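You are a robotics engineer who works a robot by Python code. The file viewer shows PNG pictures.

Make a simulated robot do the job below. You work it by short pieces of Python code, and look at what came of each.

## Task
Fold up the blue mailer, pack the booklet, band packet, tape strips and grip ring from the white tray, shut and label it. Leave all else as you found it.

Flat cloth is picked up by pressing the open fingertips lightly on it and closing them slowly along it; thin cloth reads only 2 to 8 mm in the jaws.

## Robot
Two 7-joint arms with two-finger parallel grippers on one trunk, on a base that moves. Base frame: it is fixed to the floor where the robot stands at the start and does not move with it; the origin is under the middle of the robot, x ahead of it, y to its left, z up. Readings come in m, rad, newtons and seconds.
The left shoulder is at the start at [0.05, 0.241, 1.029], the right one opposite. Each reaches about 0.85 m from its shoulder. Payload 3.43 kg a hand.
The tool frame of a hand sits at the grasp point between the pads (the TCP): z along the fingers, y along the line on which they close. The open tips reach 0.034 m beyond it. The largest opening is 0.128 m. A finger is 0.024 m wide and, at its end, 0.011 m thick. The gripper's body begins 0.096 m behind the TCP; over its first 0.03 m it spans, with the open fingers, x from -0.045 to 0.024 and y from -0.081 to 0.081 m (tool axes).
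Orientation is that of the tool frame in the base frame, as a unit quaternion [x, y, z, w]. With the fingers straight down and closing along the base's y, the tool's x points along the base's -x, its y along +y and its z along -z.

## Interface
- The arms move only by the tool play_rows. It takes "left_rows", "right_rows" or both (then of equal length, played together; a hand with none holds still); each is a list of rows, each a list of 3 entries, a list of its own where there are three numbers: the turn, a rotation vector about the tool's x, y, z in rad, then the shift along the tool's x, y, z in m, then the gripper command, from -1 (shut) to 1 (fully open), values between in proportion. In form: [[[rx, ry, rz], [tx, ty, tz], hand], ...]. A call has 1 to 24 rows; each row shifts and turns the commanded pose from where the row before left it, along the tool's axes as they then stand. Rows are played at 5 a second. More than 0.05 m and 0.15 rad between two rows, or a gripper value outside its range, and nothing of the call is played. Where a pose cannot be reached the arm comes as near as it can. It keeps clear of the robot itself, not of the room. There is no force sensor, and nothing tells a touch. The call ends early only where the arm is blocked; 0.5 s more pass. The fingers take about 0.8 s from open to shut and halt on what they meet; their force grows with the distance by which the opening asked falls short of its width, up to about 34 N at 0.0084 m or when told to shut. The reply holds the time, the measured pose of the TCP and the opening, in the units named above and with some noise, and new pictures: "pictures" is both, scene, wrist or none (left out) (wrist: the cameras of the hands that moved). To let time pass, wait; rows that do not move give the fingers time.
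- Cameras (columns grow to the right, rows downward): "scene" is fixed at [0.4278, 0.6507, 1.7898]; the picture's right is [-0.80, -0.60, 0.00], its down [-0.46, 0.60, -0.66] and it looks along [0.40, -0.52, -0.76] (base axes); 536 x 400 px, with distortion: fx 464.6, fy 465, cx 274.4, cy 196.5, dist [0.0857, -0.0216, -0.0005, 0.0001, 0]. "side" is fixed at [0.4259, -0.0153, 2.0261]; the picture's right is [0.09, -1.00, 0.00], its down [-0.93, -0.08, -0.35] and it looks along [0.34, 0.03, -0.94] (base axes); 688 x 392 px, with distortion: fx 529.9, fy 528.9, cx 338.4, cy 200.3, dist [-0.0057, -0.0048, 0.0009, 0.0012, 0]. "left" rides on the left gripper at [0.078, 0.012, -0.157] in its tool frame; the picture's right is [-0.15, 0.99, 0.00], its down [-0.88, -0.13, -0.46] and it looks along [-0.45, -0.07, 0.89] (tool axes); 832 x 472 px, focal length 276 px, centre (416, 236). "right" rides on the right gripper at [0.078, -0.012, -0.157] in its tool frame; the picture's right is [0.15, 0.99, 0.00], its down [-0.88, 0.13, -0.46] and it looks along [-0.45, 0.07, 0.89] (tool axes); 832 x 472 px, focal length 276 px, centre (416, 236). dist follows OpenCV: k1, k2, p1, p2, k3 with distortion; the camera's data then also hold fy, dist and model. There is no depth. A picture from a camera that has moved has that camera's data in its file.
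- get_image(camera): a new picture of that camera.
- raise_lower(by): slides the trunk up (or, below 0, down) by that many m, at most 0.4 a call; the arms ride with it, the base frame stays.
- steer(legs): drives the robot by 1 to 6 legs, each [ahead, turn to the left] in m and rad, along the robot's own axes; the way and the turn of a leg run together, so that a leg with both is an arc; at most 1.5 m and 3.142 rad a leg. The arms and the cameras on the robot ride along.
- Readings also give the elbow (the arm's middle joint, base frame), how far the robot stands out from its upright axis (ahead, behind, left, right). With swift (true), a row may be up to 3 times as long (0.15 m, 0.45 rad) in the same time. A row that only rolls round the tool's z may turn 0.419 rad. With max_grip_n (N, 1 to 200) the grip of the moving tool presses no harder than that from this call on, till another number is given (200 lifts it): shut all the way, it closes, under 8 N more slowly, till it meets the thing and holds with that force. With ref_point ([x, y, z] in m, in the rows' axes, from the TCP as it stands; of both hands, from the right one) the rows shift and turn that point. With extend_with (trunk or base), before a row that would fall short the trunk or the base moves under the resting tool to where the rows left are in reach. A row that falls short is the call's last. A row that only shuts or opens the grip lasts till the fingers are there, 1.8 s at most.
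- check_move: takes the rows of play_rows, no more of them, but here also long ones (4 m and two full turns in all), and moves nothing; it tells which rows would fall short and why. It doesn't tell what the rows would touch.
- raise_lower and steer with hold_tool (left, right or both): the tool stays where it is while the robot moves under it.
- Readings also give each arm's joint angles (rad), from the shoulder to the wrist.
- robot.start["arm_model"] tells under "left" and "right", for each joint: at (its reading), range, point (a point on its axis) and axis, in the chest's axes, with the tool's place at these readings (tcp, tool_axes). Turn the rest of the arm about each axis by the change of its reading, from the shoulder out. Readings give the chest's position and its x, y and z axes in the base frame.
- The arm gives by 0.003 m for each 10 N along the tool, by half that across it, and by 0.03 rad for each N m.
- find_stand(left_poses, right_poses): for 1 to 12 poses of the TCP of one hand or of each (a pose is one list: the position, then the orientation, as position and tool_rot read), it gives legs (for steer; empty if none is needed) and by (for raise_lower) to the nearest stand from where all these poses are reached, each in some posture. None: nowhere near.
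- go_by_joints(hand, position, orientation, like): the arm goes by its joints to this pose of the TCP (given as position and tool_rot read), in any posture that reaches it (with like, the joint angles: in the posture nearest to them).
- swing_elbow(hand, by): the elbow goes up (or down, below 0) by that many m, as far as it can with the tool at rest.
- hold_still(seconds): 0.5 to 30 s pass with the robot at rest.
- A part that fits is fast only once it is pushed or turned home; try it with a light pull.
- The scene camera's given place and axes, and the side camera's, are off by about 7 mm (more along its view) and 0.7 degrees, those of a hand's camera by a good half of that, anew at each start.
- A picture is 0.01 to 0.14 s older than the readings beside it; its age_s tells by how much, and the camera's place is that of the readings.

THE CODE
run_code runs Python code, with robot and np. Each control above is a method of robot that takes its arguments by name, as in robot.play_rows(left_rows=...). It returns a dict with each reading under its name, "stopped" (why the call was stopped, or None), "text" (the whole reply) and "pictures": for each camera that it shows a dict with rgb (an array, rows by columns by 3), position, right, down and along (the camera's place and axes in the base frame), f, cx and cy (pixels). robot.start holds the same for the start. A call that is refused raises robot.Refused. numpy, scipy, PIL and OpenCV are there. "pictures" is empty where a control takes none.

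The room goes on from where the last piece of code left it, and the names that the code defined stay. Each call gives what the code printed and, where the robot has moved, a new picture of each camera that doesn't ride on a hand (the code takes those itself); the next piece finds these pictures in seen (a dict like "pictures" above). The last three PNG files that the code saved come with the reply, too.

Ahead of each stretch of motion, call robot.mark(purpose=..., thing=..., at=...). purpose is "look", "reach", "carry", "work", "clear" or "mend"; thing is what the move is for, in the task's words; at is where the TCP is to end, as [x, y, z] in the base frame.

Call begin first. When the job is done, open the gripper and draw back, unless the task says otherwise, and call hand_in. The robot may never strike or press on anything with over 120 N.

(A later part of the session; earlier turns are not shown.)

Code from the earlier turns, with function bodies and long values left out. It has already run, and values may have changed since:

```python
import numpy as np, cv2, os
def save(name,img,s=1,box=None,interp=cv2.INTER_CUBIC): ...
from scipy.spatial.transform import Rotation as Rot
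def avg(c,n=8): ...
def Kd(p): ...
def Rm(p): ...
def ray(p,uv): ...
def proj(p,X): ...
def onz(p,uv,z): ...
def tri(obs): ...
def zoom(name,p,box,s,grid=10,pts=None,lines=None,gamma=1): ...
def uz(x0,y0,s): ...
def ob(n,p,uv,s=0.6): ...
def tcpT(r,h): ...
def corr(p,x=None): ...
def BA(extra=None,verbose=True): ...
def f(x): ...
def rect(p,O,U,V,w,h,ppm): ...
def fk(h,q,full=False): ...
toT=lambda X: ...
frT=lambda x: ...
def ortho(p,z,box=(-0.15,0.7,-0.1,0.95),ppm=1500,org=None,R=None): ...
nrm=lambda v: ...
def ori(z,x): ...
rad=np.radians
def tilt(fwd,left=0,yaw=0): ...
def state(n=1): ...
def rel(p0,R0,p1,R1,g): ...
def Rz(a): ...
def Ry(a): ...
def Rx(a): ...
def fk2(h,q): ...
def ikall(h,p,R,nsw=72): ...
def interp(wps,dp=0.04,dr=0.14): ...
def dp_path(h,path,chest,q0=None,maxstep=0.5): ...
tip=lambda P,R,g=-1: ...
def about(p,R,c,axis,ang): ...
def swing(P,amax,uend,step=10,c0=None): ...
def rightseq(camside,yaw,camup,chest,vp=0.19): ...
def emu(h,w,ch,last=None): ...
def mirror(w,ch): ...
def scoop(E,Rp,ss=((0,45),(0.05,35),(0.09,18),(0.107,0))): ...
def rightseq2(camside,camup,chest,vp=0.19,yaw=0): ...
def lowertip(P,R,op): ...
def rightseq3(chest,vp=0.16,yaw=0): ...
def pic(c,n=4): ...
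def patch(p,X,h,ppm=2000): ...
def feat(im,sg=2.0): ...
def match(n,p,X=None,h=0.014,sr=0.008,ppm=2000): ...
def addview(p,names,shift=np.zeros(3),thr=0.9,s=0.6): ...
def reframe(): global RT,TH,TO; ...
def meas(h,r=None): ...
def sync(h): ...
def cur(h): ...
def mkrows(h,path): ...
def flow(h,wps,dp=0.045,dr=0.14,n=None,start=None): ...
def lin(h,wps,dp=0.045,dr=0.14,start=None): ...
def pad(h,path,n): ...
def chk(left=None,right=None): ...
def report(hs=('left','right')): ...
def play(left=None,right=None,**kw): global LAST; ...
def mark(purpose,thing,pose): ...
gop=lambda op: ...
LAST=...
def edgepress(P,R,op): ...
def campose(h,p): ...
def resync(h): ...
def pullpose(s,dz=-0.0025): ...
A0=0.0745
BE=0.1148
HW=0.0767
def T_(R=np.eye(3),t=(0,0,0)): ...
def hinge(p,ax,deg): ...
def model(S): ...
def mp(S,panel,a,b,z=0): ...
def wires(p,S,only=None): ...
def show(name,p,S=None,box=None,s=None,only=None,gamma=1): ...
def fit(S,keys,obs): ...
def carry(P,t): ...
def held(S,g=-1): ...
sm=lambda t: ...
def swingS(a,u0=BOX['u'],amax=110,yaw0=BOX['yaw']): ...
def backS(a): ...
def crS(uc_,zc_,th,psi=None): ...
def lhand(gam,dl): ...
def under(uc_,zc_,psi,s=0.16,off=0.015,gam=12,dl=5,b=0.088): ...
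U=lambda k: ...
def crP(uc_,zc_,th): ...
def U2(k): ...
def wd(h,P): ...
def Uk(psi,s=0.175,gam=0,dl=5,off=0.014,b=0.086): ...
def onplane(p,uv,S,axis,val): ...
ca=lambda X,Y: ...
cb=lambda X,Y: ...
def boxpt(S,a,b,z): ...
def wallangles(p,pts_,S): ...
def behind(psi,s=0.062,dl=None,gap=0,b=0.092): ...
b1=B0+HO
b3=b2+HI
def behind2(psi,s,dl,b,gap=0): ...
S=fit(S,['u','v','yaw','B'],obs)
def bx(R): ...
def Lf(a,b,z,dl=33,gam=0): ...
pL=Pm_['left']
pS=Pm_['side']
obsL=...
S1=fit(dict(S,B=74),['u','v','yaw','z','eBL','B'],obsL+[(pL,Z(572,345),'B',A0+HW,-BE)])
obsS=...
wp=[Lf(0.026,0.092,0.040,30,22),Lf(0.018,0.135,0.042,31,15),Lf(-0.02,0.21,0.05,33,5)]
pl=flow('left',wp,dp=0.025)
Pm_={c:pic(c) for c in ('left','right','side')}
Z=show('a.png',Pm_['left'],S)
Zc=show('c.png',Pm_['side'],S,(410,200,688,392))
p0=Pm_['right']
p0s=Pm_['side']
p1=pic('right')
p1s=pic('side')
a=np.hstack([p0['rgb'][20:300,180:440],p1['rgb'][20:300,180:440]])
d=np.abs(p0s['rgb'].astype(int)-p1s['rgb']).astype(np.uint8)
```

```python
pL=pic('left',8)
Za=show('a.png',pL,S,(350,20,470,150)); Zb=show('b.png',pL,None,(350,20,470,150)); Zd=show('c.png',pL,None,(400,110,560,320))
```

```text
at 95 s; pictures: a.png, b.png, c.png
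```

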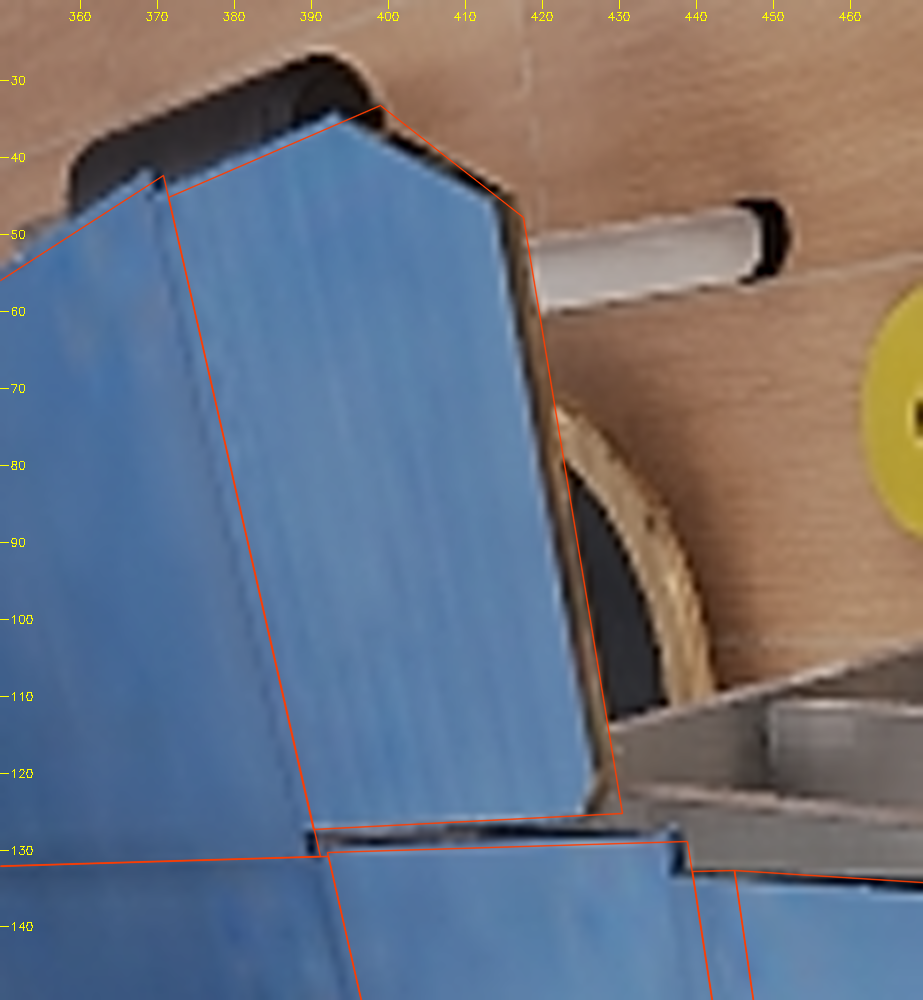

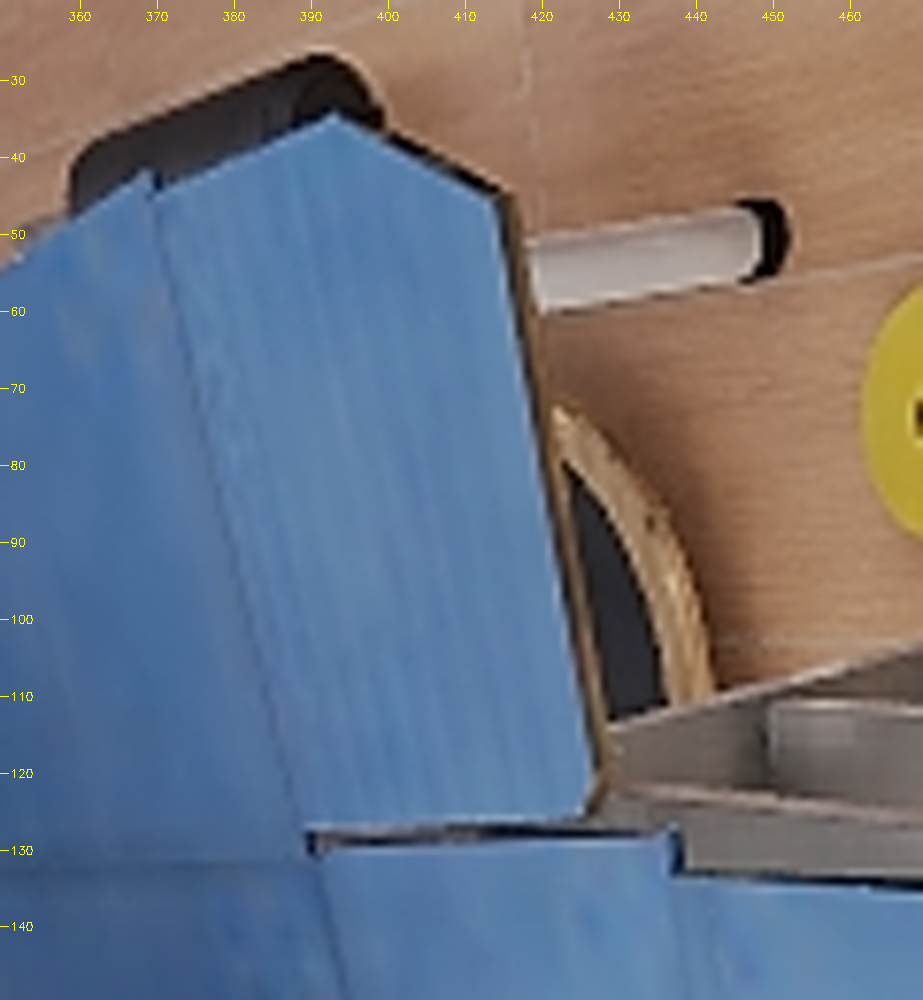

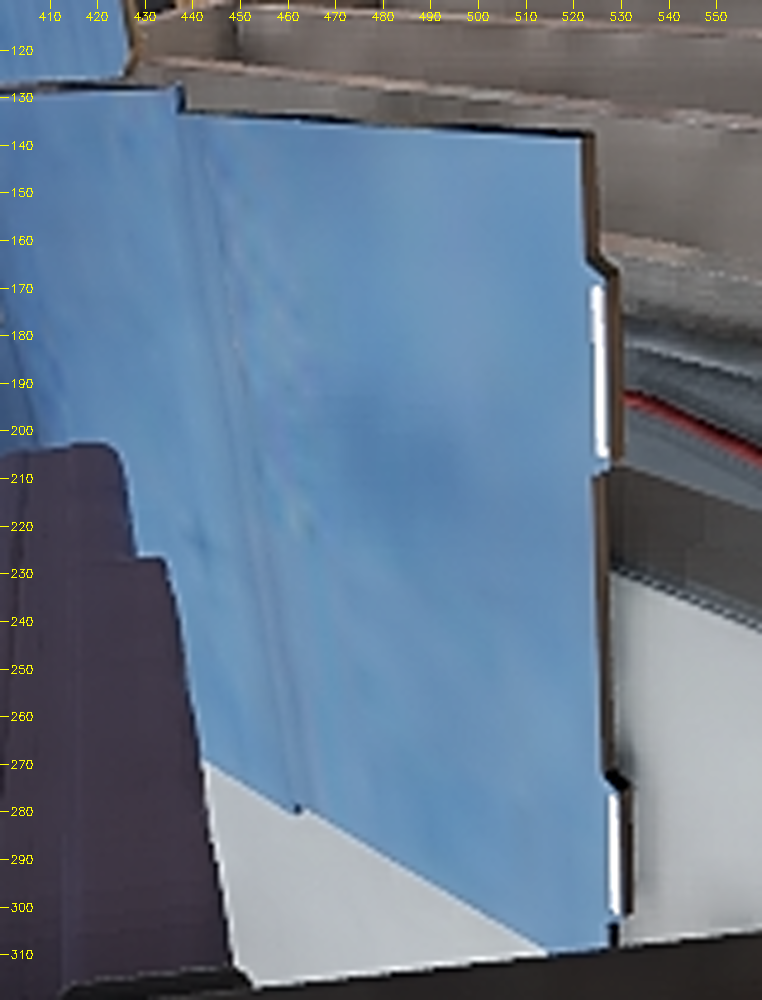

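```python
for nm,uv in [('wall top',Zb(148,170)),('ear root top',Zb(155,197)),('ear corner',Zb(338,114)),('ear tip top',Zb(494,204)),('ear tip low',Zb(596,786)),('ear low',Zb(583,815)),('ear root low',Zb(304,829)),('o root',Zb(315,856)),('o corner',Zb(671,838)),('spine root',Zb(672,878)),
              ('i corner',Zd(581,139)),('i tab0',Zd(586,262)),('tab1',Zd(605,282)),('tab2',Zd(609,461)),('tab3',Zd(592,476)),('tab4',Zd(603,776)),('tab5',Zd(619,792)),('tab6',Zd(621,915)),('cr1',Zd(207,330)),('cr2',Zd(236,330)),('o back',Zd(296,812)),('crease F',Zb(100,868)),('crease o',Zb(335,950))]:
    print(nm,onplane(pL,uv,S,2,0.0026+0.001).round(4))
```

```text
wall top [-0.1516  0.1161  0.0036]
ear root top [-0.1489  0.1163  0.0036]
ear corner [-0.1465  0.1597  0.0036]
ear tip top [-0.1335  0.1842  0.0036]
ear tip low [-0.0812  0.1846  0.0036]
ear low [-0.0784  0.1812  0.0036]
ear root low [-0.0785  0.1169  0.0036]
o root [-0.075   0.1182  0.0036]
o corner [-0.0758  0.1962  0.0036]
spine root [-0.0718  0.1953  0.0036]
i corner [-0.0685  0.2752  0.0036]
i tab0 [-0.0535  0.2755  0.0036]
tab1 [-0.0512  0.2782  0.0036]
tab2 [-0.0268  0.2783  0.0036]
tab3 [-0.024   0.2756  0.0036]
tab4 [0.026  0.2762 0.0036]
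tab5 [0.0277 0.279  0.0036]
tab6 [0.0521 0.279  0.0036]
cr1 [-0.0342  0.1938  0.0036]
cr2 [-0.0352  0.2023  0.0036]
o back [0.0734 0.198  0.0036]
crease F [-0.0742  0.0451  0.0036]
crease o [-0.0629  0.1177  0.0036]
at 95 s; pictures: none, as the robot has not moved
```

```python
pR=pic('right',6)
pm,Rm_=meas('right'); a_,Ra_=campose('right',pR); print(pm,toT(a_),cur('right')[0])
def tobox(P,S_=None):
    S_=S_ or S
    return Rz(rad(S_['yaw'])).T@(np.array(P)-[S_['u'],S_['v'],0])
print('tips box',tobox(pm+0.034*Rm_[:,2]),tobox(cur('right')[0]+0.034*cur('right')[1][:,2])); print((Rz(rad(S['yaw'])).T@Rm_).round(3))
def rotabout(P,pt,axis,deg):
    Q=Rot.from_rotvec(np.array(axis,float)*rad(deg)).as_matrix()
    return (pt+Q@(P[0]-pt),Q@P[1],P[2])
bax=Rz(rad(S['yaw']))@[0,1,0]
R0=cur('right')
crease=boxpt(S,-A0,0,R0[0][2])
pr=[rotabout(R0,crease,bax,d) for d in np.linspace(0,88,14)[1:]]
print(pr[-1][0],tobox(pr[-1][0]+0.034*pr[-1][1][:,2]),[round(wd('right',p),3) for p in pr])
chk(right=pr); print(LAST['text'])
```

```text
[-0.0952  0.1575  0.0028] [-0.0964  0.1564  0.0021] [-0.0969  0.157   0.0032]
tips box [-0.1033 -0.0548  0.0027] [-0.1051 -0.0552  0.0032]
[[ 0.151 -0.002  0.989]
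 [-0.989  0.002  0.151]
 [-0.002 -1.    -0.002]]
[-0.0353  0.1632  0.0674] [-0.0756 -0.0552  0.0338] [np.float64(0.327), np.float64(0.295), np.float64(0.266), np.float64(0.242), np.float64(0.224), np.float64(0.215), np.float64(0.215), np.float64(0.226), np.float64(0.244), np.float64(0.269), np.float64(0.298), np.float64(0.33), np.float64(0.364)]
check(13 rows): right hand would fall short: row 6, 7, 8, 9, 10, 11, 12, 13 (row 6: joint 4 at its end (1 is at the shoulder); short by 0.008 m and 0.122 rad; another posture of the arm reaches the last pose; with extend_with the robot looks for a place from which the rows are in reach)
time: 88.8
left_position: [0.5416, -0.2127, 0.9301]
left_tool_rot: [0.006, 0.879, -0.476, 0.024]
left_opening: 0.0002
left_joint angles: [0.703, 1.023, -0.949, 1.756, 2.044, -0.953, 0.3]
left_elbow: [0.2837, 0.153, 1.0906]
right_position: [0.4377, -0.5179, 0.8633]
right_tool_rot: [0.545, -0.451, 0.449, -0.545]
right_opening: 0.0024
right_joint angles: [0.555, 0.876, -1.998, 2.016, -1.365, -1.499, 0.527]
right_elbow: [0.2297, -0.8118, 1.0312]
left joints allow a turn about the tool's z of: [3.316, -3.142]
trunk travel left (down, up): [-0.387, 0.014]
robot x, y, heading: [0.0944, -0.3416, -0.038]
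stands out: [0.482, 0.28, 0.569, 0.536]
chest position: [0.0929, -0.3395, 1.2163]
chest axes: [[0.9992, -0.041, 0.0], [0.041, 0.9992, 0.0], [0.0, 0.0, 1.0]]
at 95 s; pictures: scene, side
```

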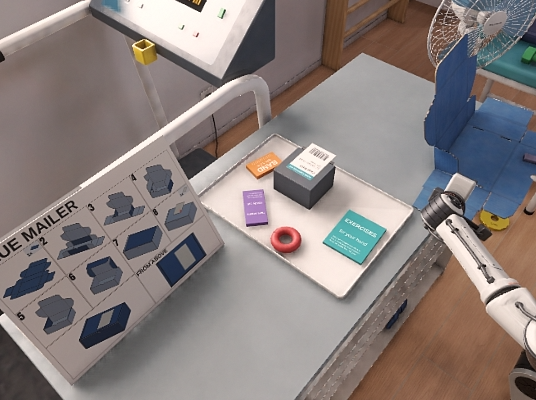

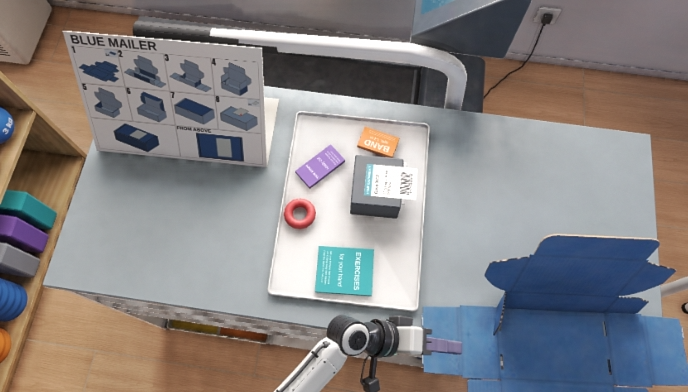

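```python
crease=boxpt(S,-0.0763,0,R0[0][2])
def shift(P,d): return (P[0]+np.array(d,float),P[1],P[2])
angs=np.linspace(0,88,14)[1:]
du=np.interp(angs,[0,10,22,34,48,60,75,88],[0,0.008,0.028,0.042,0.042,0.032,0.016,0.010])
pr=[shift(rotabout(R0,crease,bax,d),[x,0,-0.0012*d/88]) for d,x in zip(angs,du)]
print([round(float(wd('right',p)),3) for p in pr])
Sn=dict(S,u=S['u']+0.010)
Lw=tip(boxpt(Sn,-0.098,0.212,0.042),lhand(6,30))
pl=flow('left',[Lw],n=13)
if chk(left=pl,right=pr):
    mark('work','blue mailer front wall',pr[-1]); play(left=pl,right=pr)
    S=Sn; S['F']=88; S['B']=73.5; S['eBL']=76
    Pm_={c:pic(c) for c in ('left','right','side')}
    Z=show('a.png',Pm_['left'],S);Zs=show('b.png',Pm_['right'],S);Zc=show('c.png',Pm_['side'],S,(410,200,688,392))
```

```text
[0.328, 0.299, 0.276, 0.259, 0.25, 0.246, 0.25, 0.258, 0.272, 0.291, 0.313, 0.342, 0.372]
check(13 rows): every row is in reach
NOTE None ["left joints allow a turn about the tool's z of: [3.316, -2.967]", "right joints allow a turn about the tool's z of: [3.491, -2.443]"]
t 97.9 chest [-0.4507  0.3156  0.3551]
left tcp [-0.0768  0.4602  0.0576] tip [-0.0733  0.4311  0.0404] err mm [ 0.7 -1.  -1.4] rot [ 0.008  0.001 -0.003] open 0.0002 q [0.504, 1.173, -0.923, 1.977, 2.094, -0.775, 0.23]
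right tcp [-0.026   0.1652  0.0651] tip [-0.0252  0.1706  0.0315] err mm [0.9 2.2 0.7] rot [ 0.005 -0.006  0.005] open 0.0025 q [1.454, 0.845, -1.616, 1.965, 1.494, -1.323, -0.538]
at 98 s; pictures: scene, side, a.png, b.png, c.png
```

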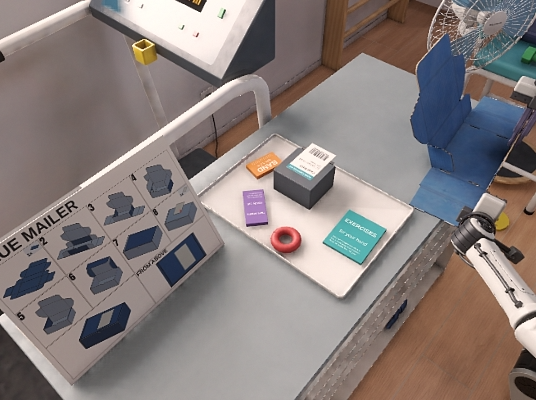

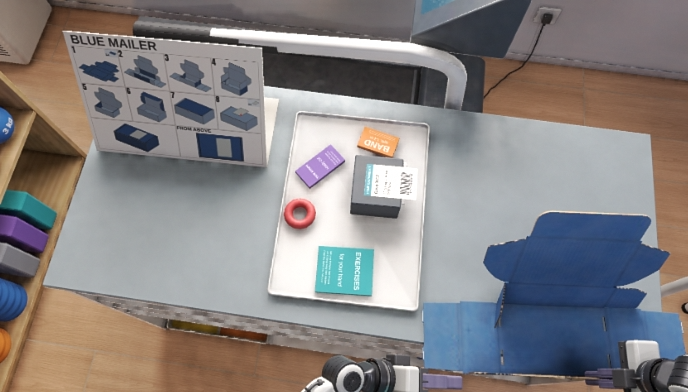

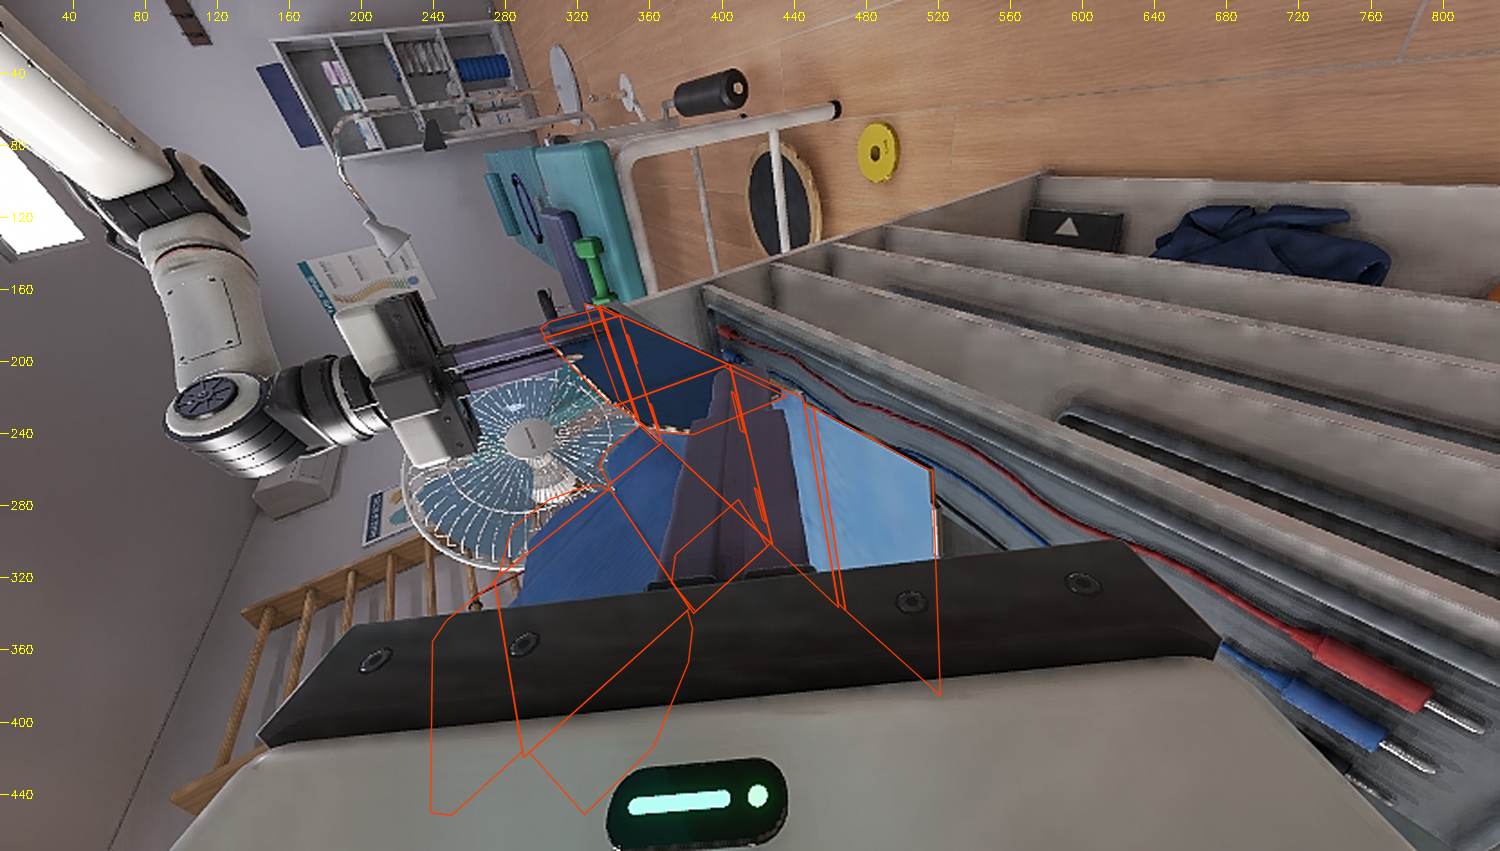

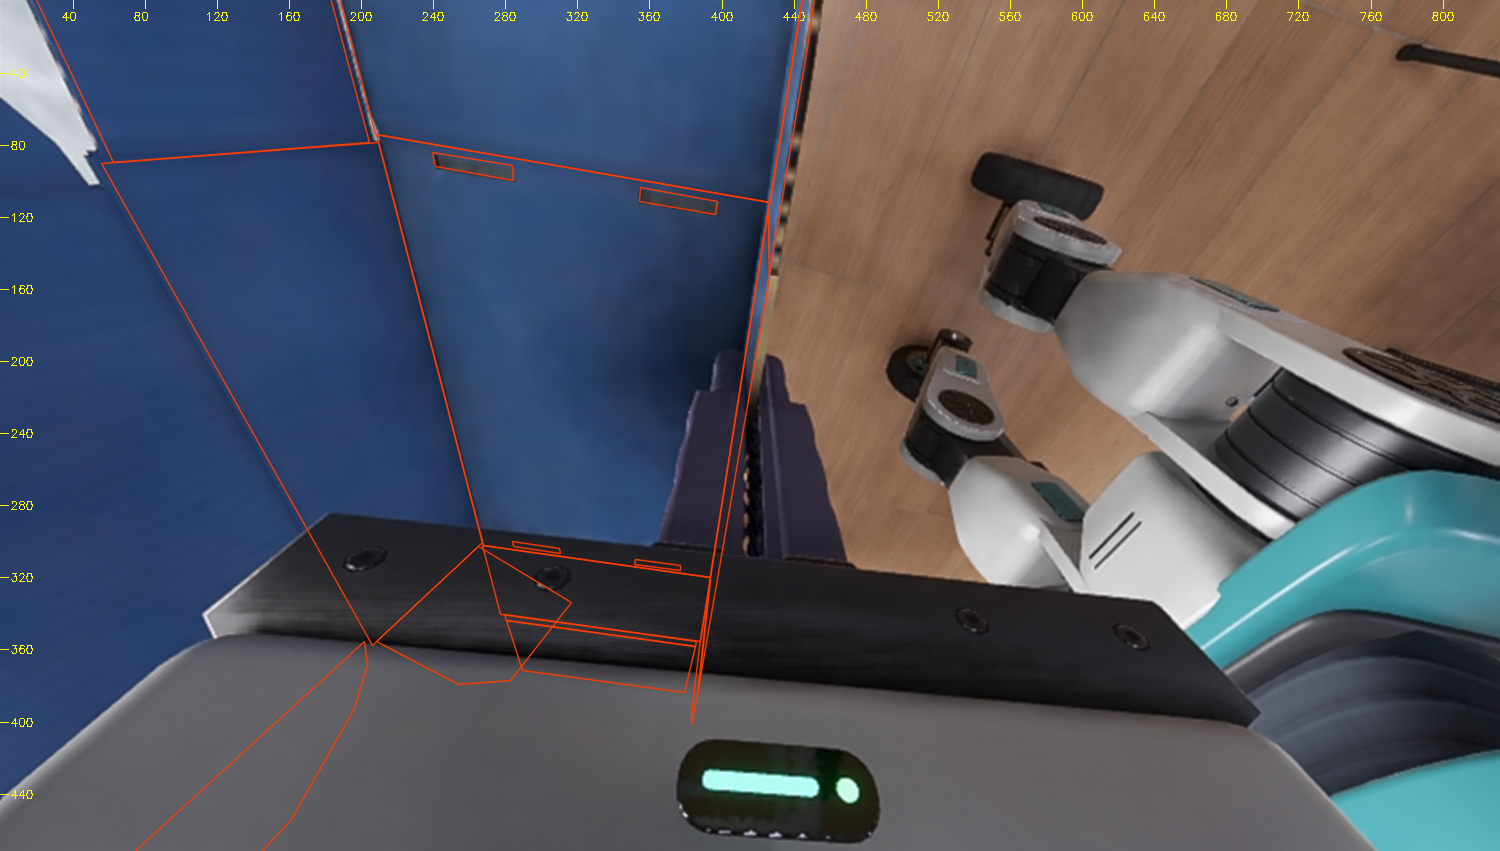

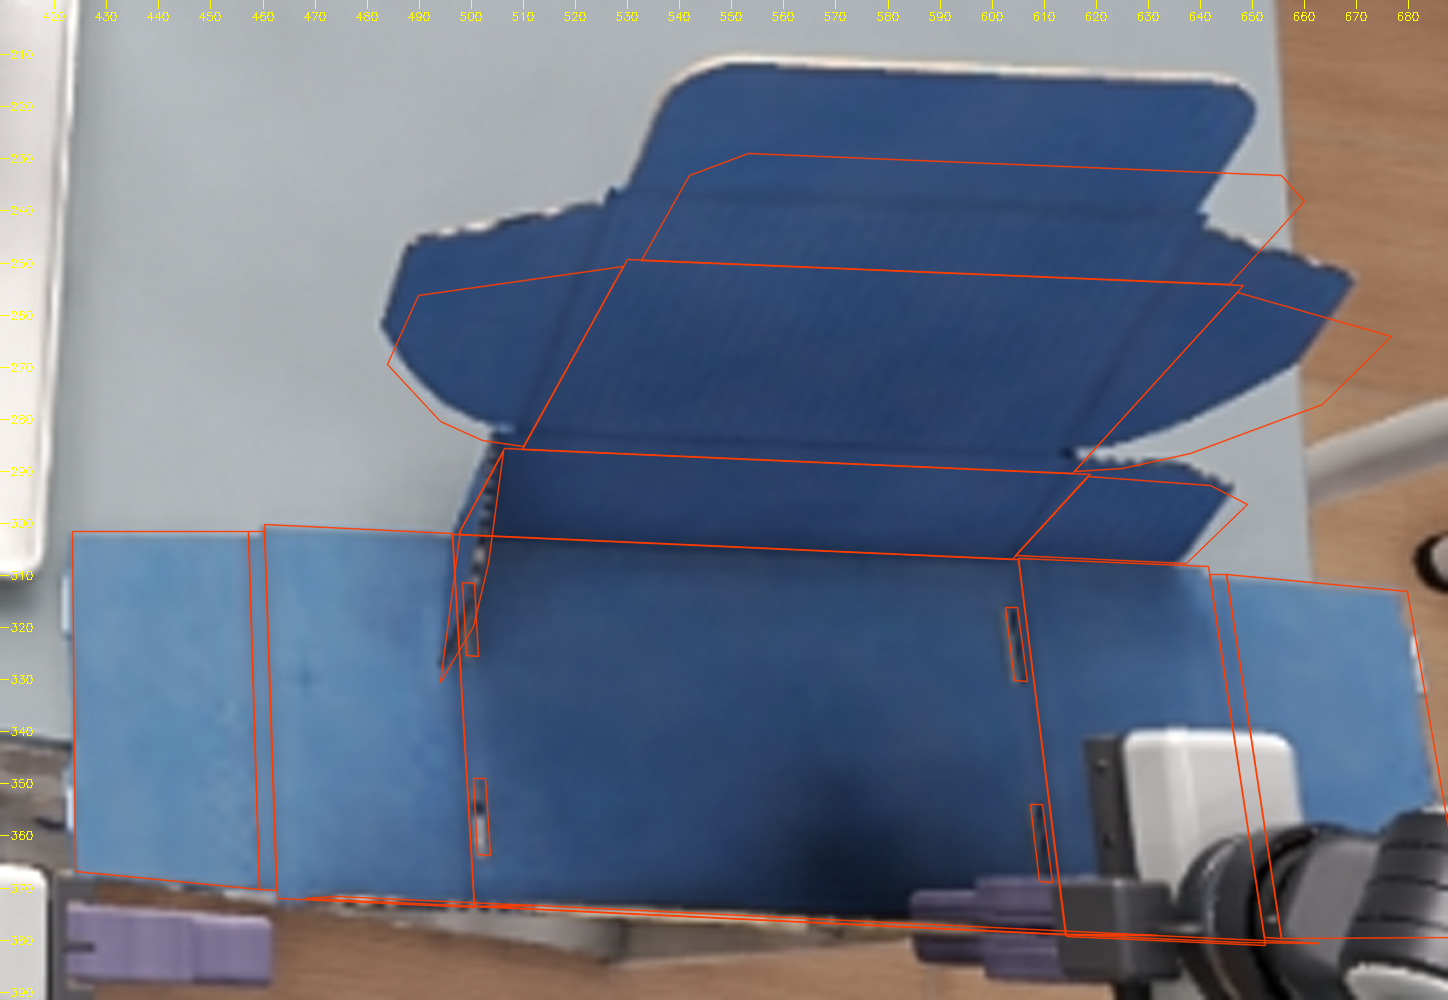

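```python
import linecache
c=cur('right')
mark('clear','blue mailer front wall',c)
play(right=[(c[0],c[1],gop(0.02)),(c[0],c[1],gop(0.04)),(c[0],c[1],gop(0.062))])
Pm_={c:pic(c) for c in ('left','right','side')}
S['B']=66;S['F']=70
Z=show('a.png',Pm_['left'],S,(260,120,560,330));Zs=show('b.png',Pm_['right'],S);Zc=show('c.png',Pm_['side'],S,(410,200,688,392))
```

```text
NOTE None ["right joints allow a turn about the tool's z of: [3.491, -2.443]"]
t 99.5 chest [-0.4506  0.3156  0.355 ]
right tcp [-0.0263  0.1642  0.0643] tip [-0.0257  0.1694  0.0307] err mm [ 0.7  1.1 -0.1] rot [-0.002  0.     0.001] open 0.0621 q [1.454, 0.836, -1.618, 1.958, 1.496, -1.332, -0.531]
at 100 s; pictures: scene, side, a.png, b.png, c.png
```

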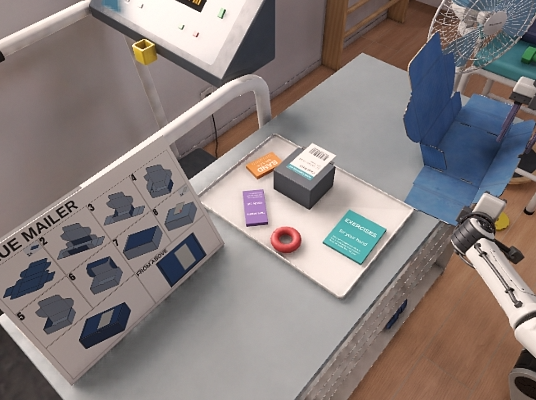

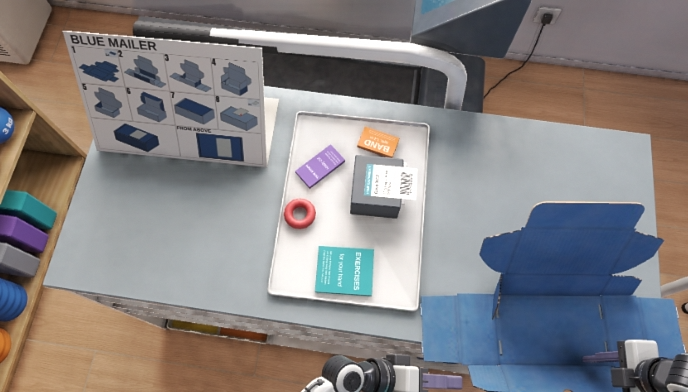

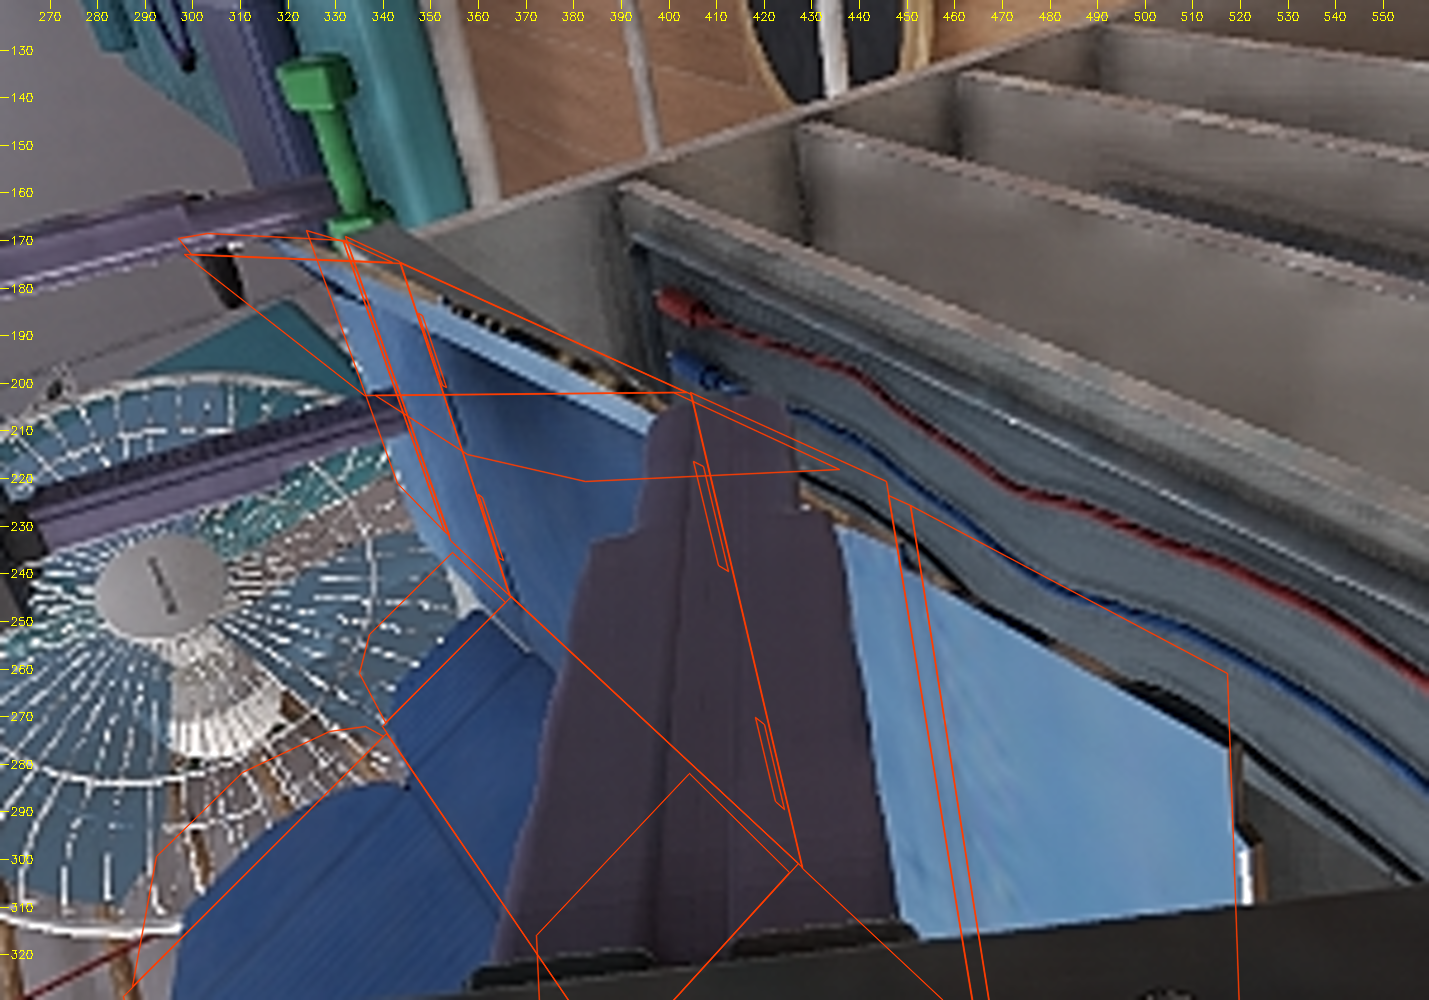

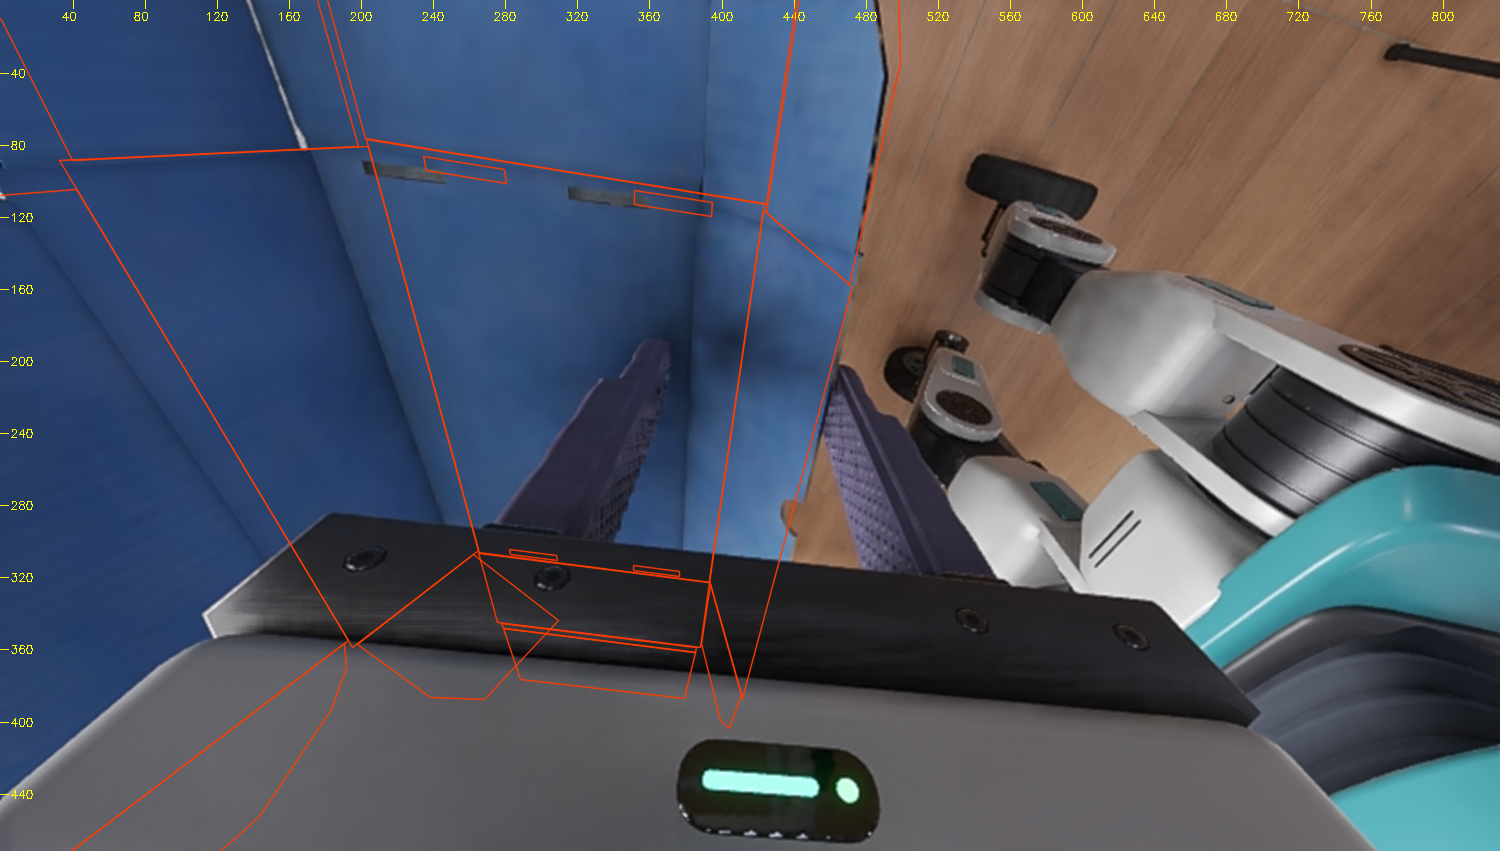

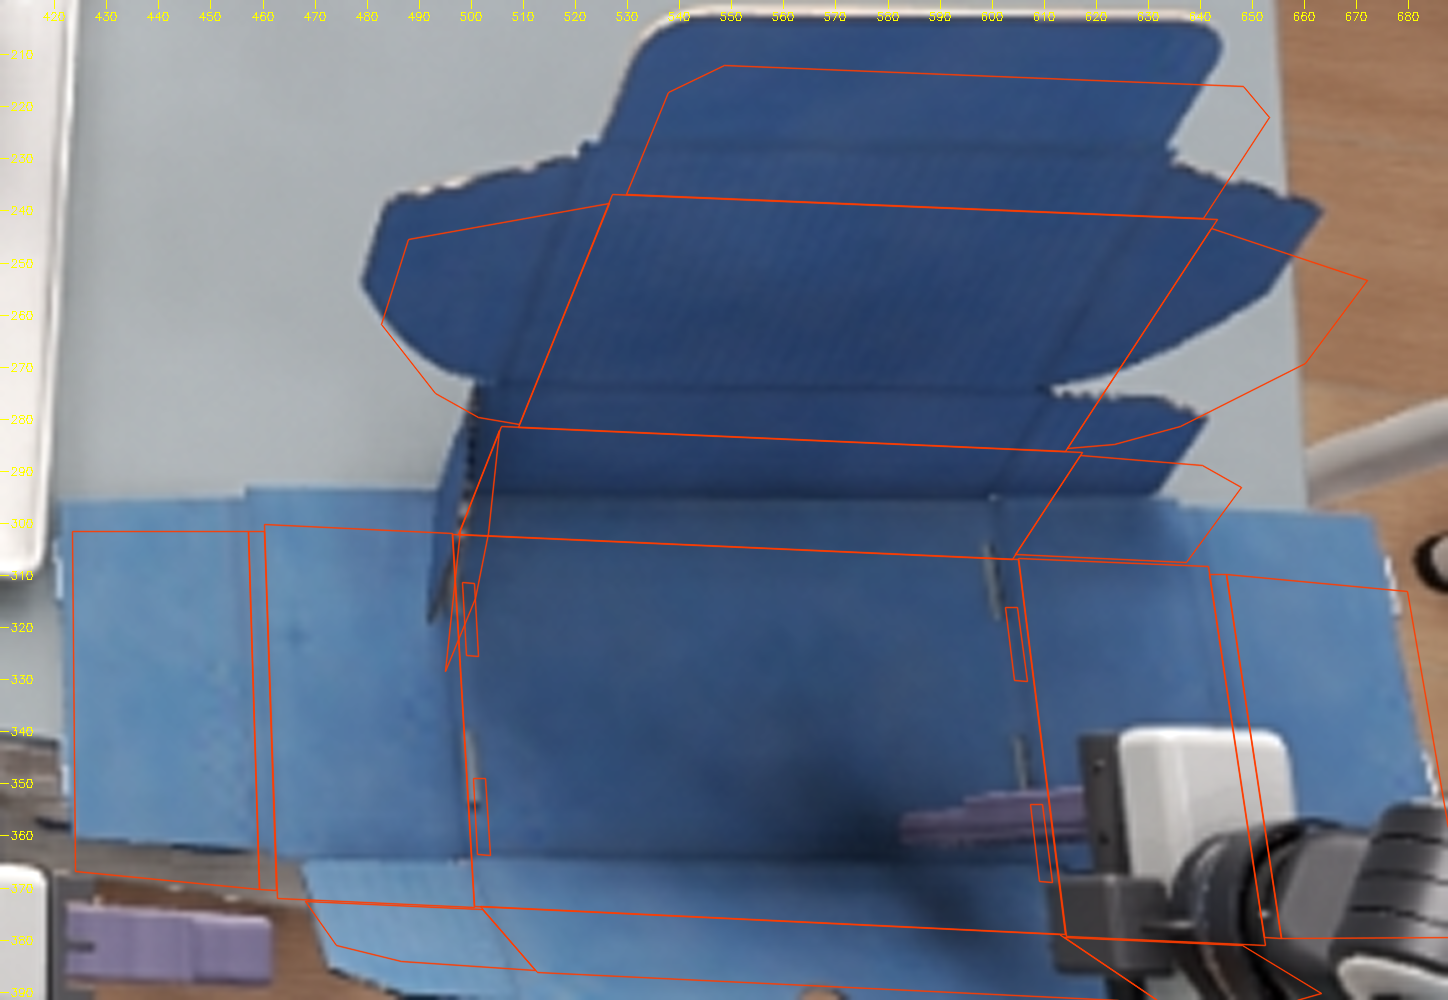

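```python
pS=Pm_['side'];pR=Pm_['right'];pL=Pm_['left']
obs=[(pS,Zc(1371,518),'iR',.0685,-b3),(pS,Zc(76,838),'iL',-.0685,b3),(pS,Zc(62,504),'iL',.0685,b3),(pS,Zc(247,487),'oL',.075,b1),(pS,Zc(1050,388),'B',A0+HW,-BE),(pS,Zc(1322,211),'wR',A0+HW+.114,-.175),(pS,Zc(386,204),'wL',A0+HW+.114,.175),
     (pS,Zc(328,966),'eFL',-.1335,.1842),(pS,Zc(430,624),'eBL',.1335,.1842),
     (pR,Zs(404,171),'base',.0395,-.112),(pR,Zs(607,197),'base',-.0395,-.112),(pR,Zs(862,255),'F',-A0-HW,-BE),(pR,Zs(886,76),'eFR',-.1465,-.1585),(pL,Z(1233,743),'iL',-.0685,b3)]
S=fit(dict(S,u=0.068,F=45),['u','v','yaw','B','F','eBL'],obs)
Z=show('a.png',Pm_['left'],S,(260,120,560,330));Zs=show('b.png',Pm_['right'],S);Zc=show('c.png',Pm_['side'],S,(410,200,688,392))
for h in ('left','right'):
    p,R=meas(h); print(h,tobox(p+0.034*R[:,2]))
```

```text
{'u': 0.0655, 'v': 0.236, 'yaw': 8.1317, 'B': 68.2143, 'F': 42.4598, 'eBL': 71.5065} res [ 1.6  1.6  0.7  1.2  1.5  2.8  2.8  1.8 12.6  2.4  0.4  1.6  2.3  3.3]
left [-0.1099  0.2127  0.0406]
right [-0.0997 -0.0531  0.0307]
at 100 s; pictures: a.png, b.png, c.png
```

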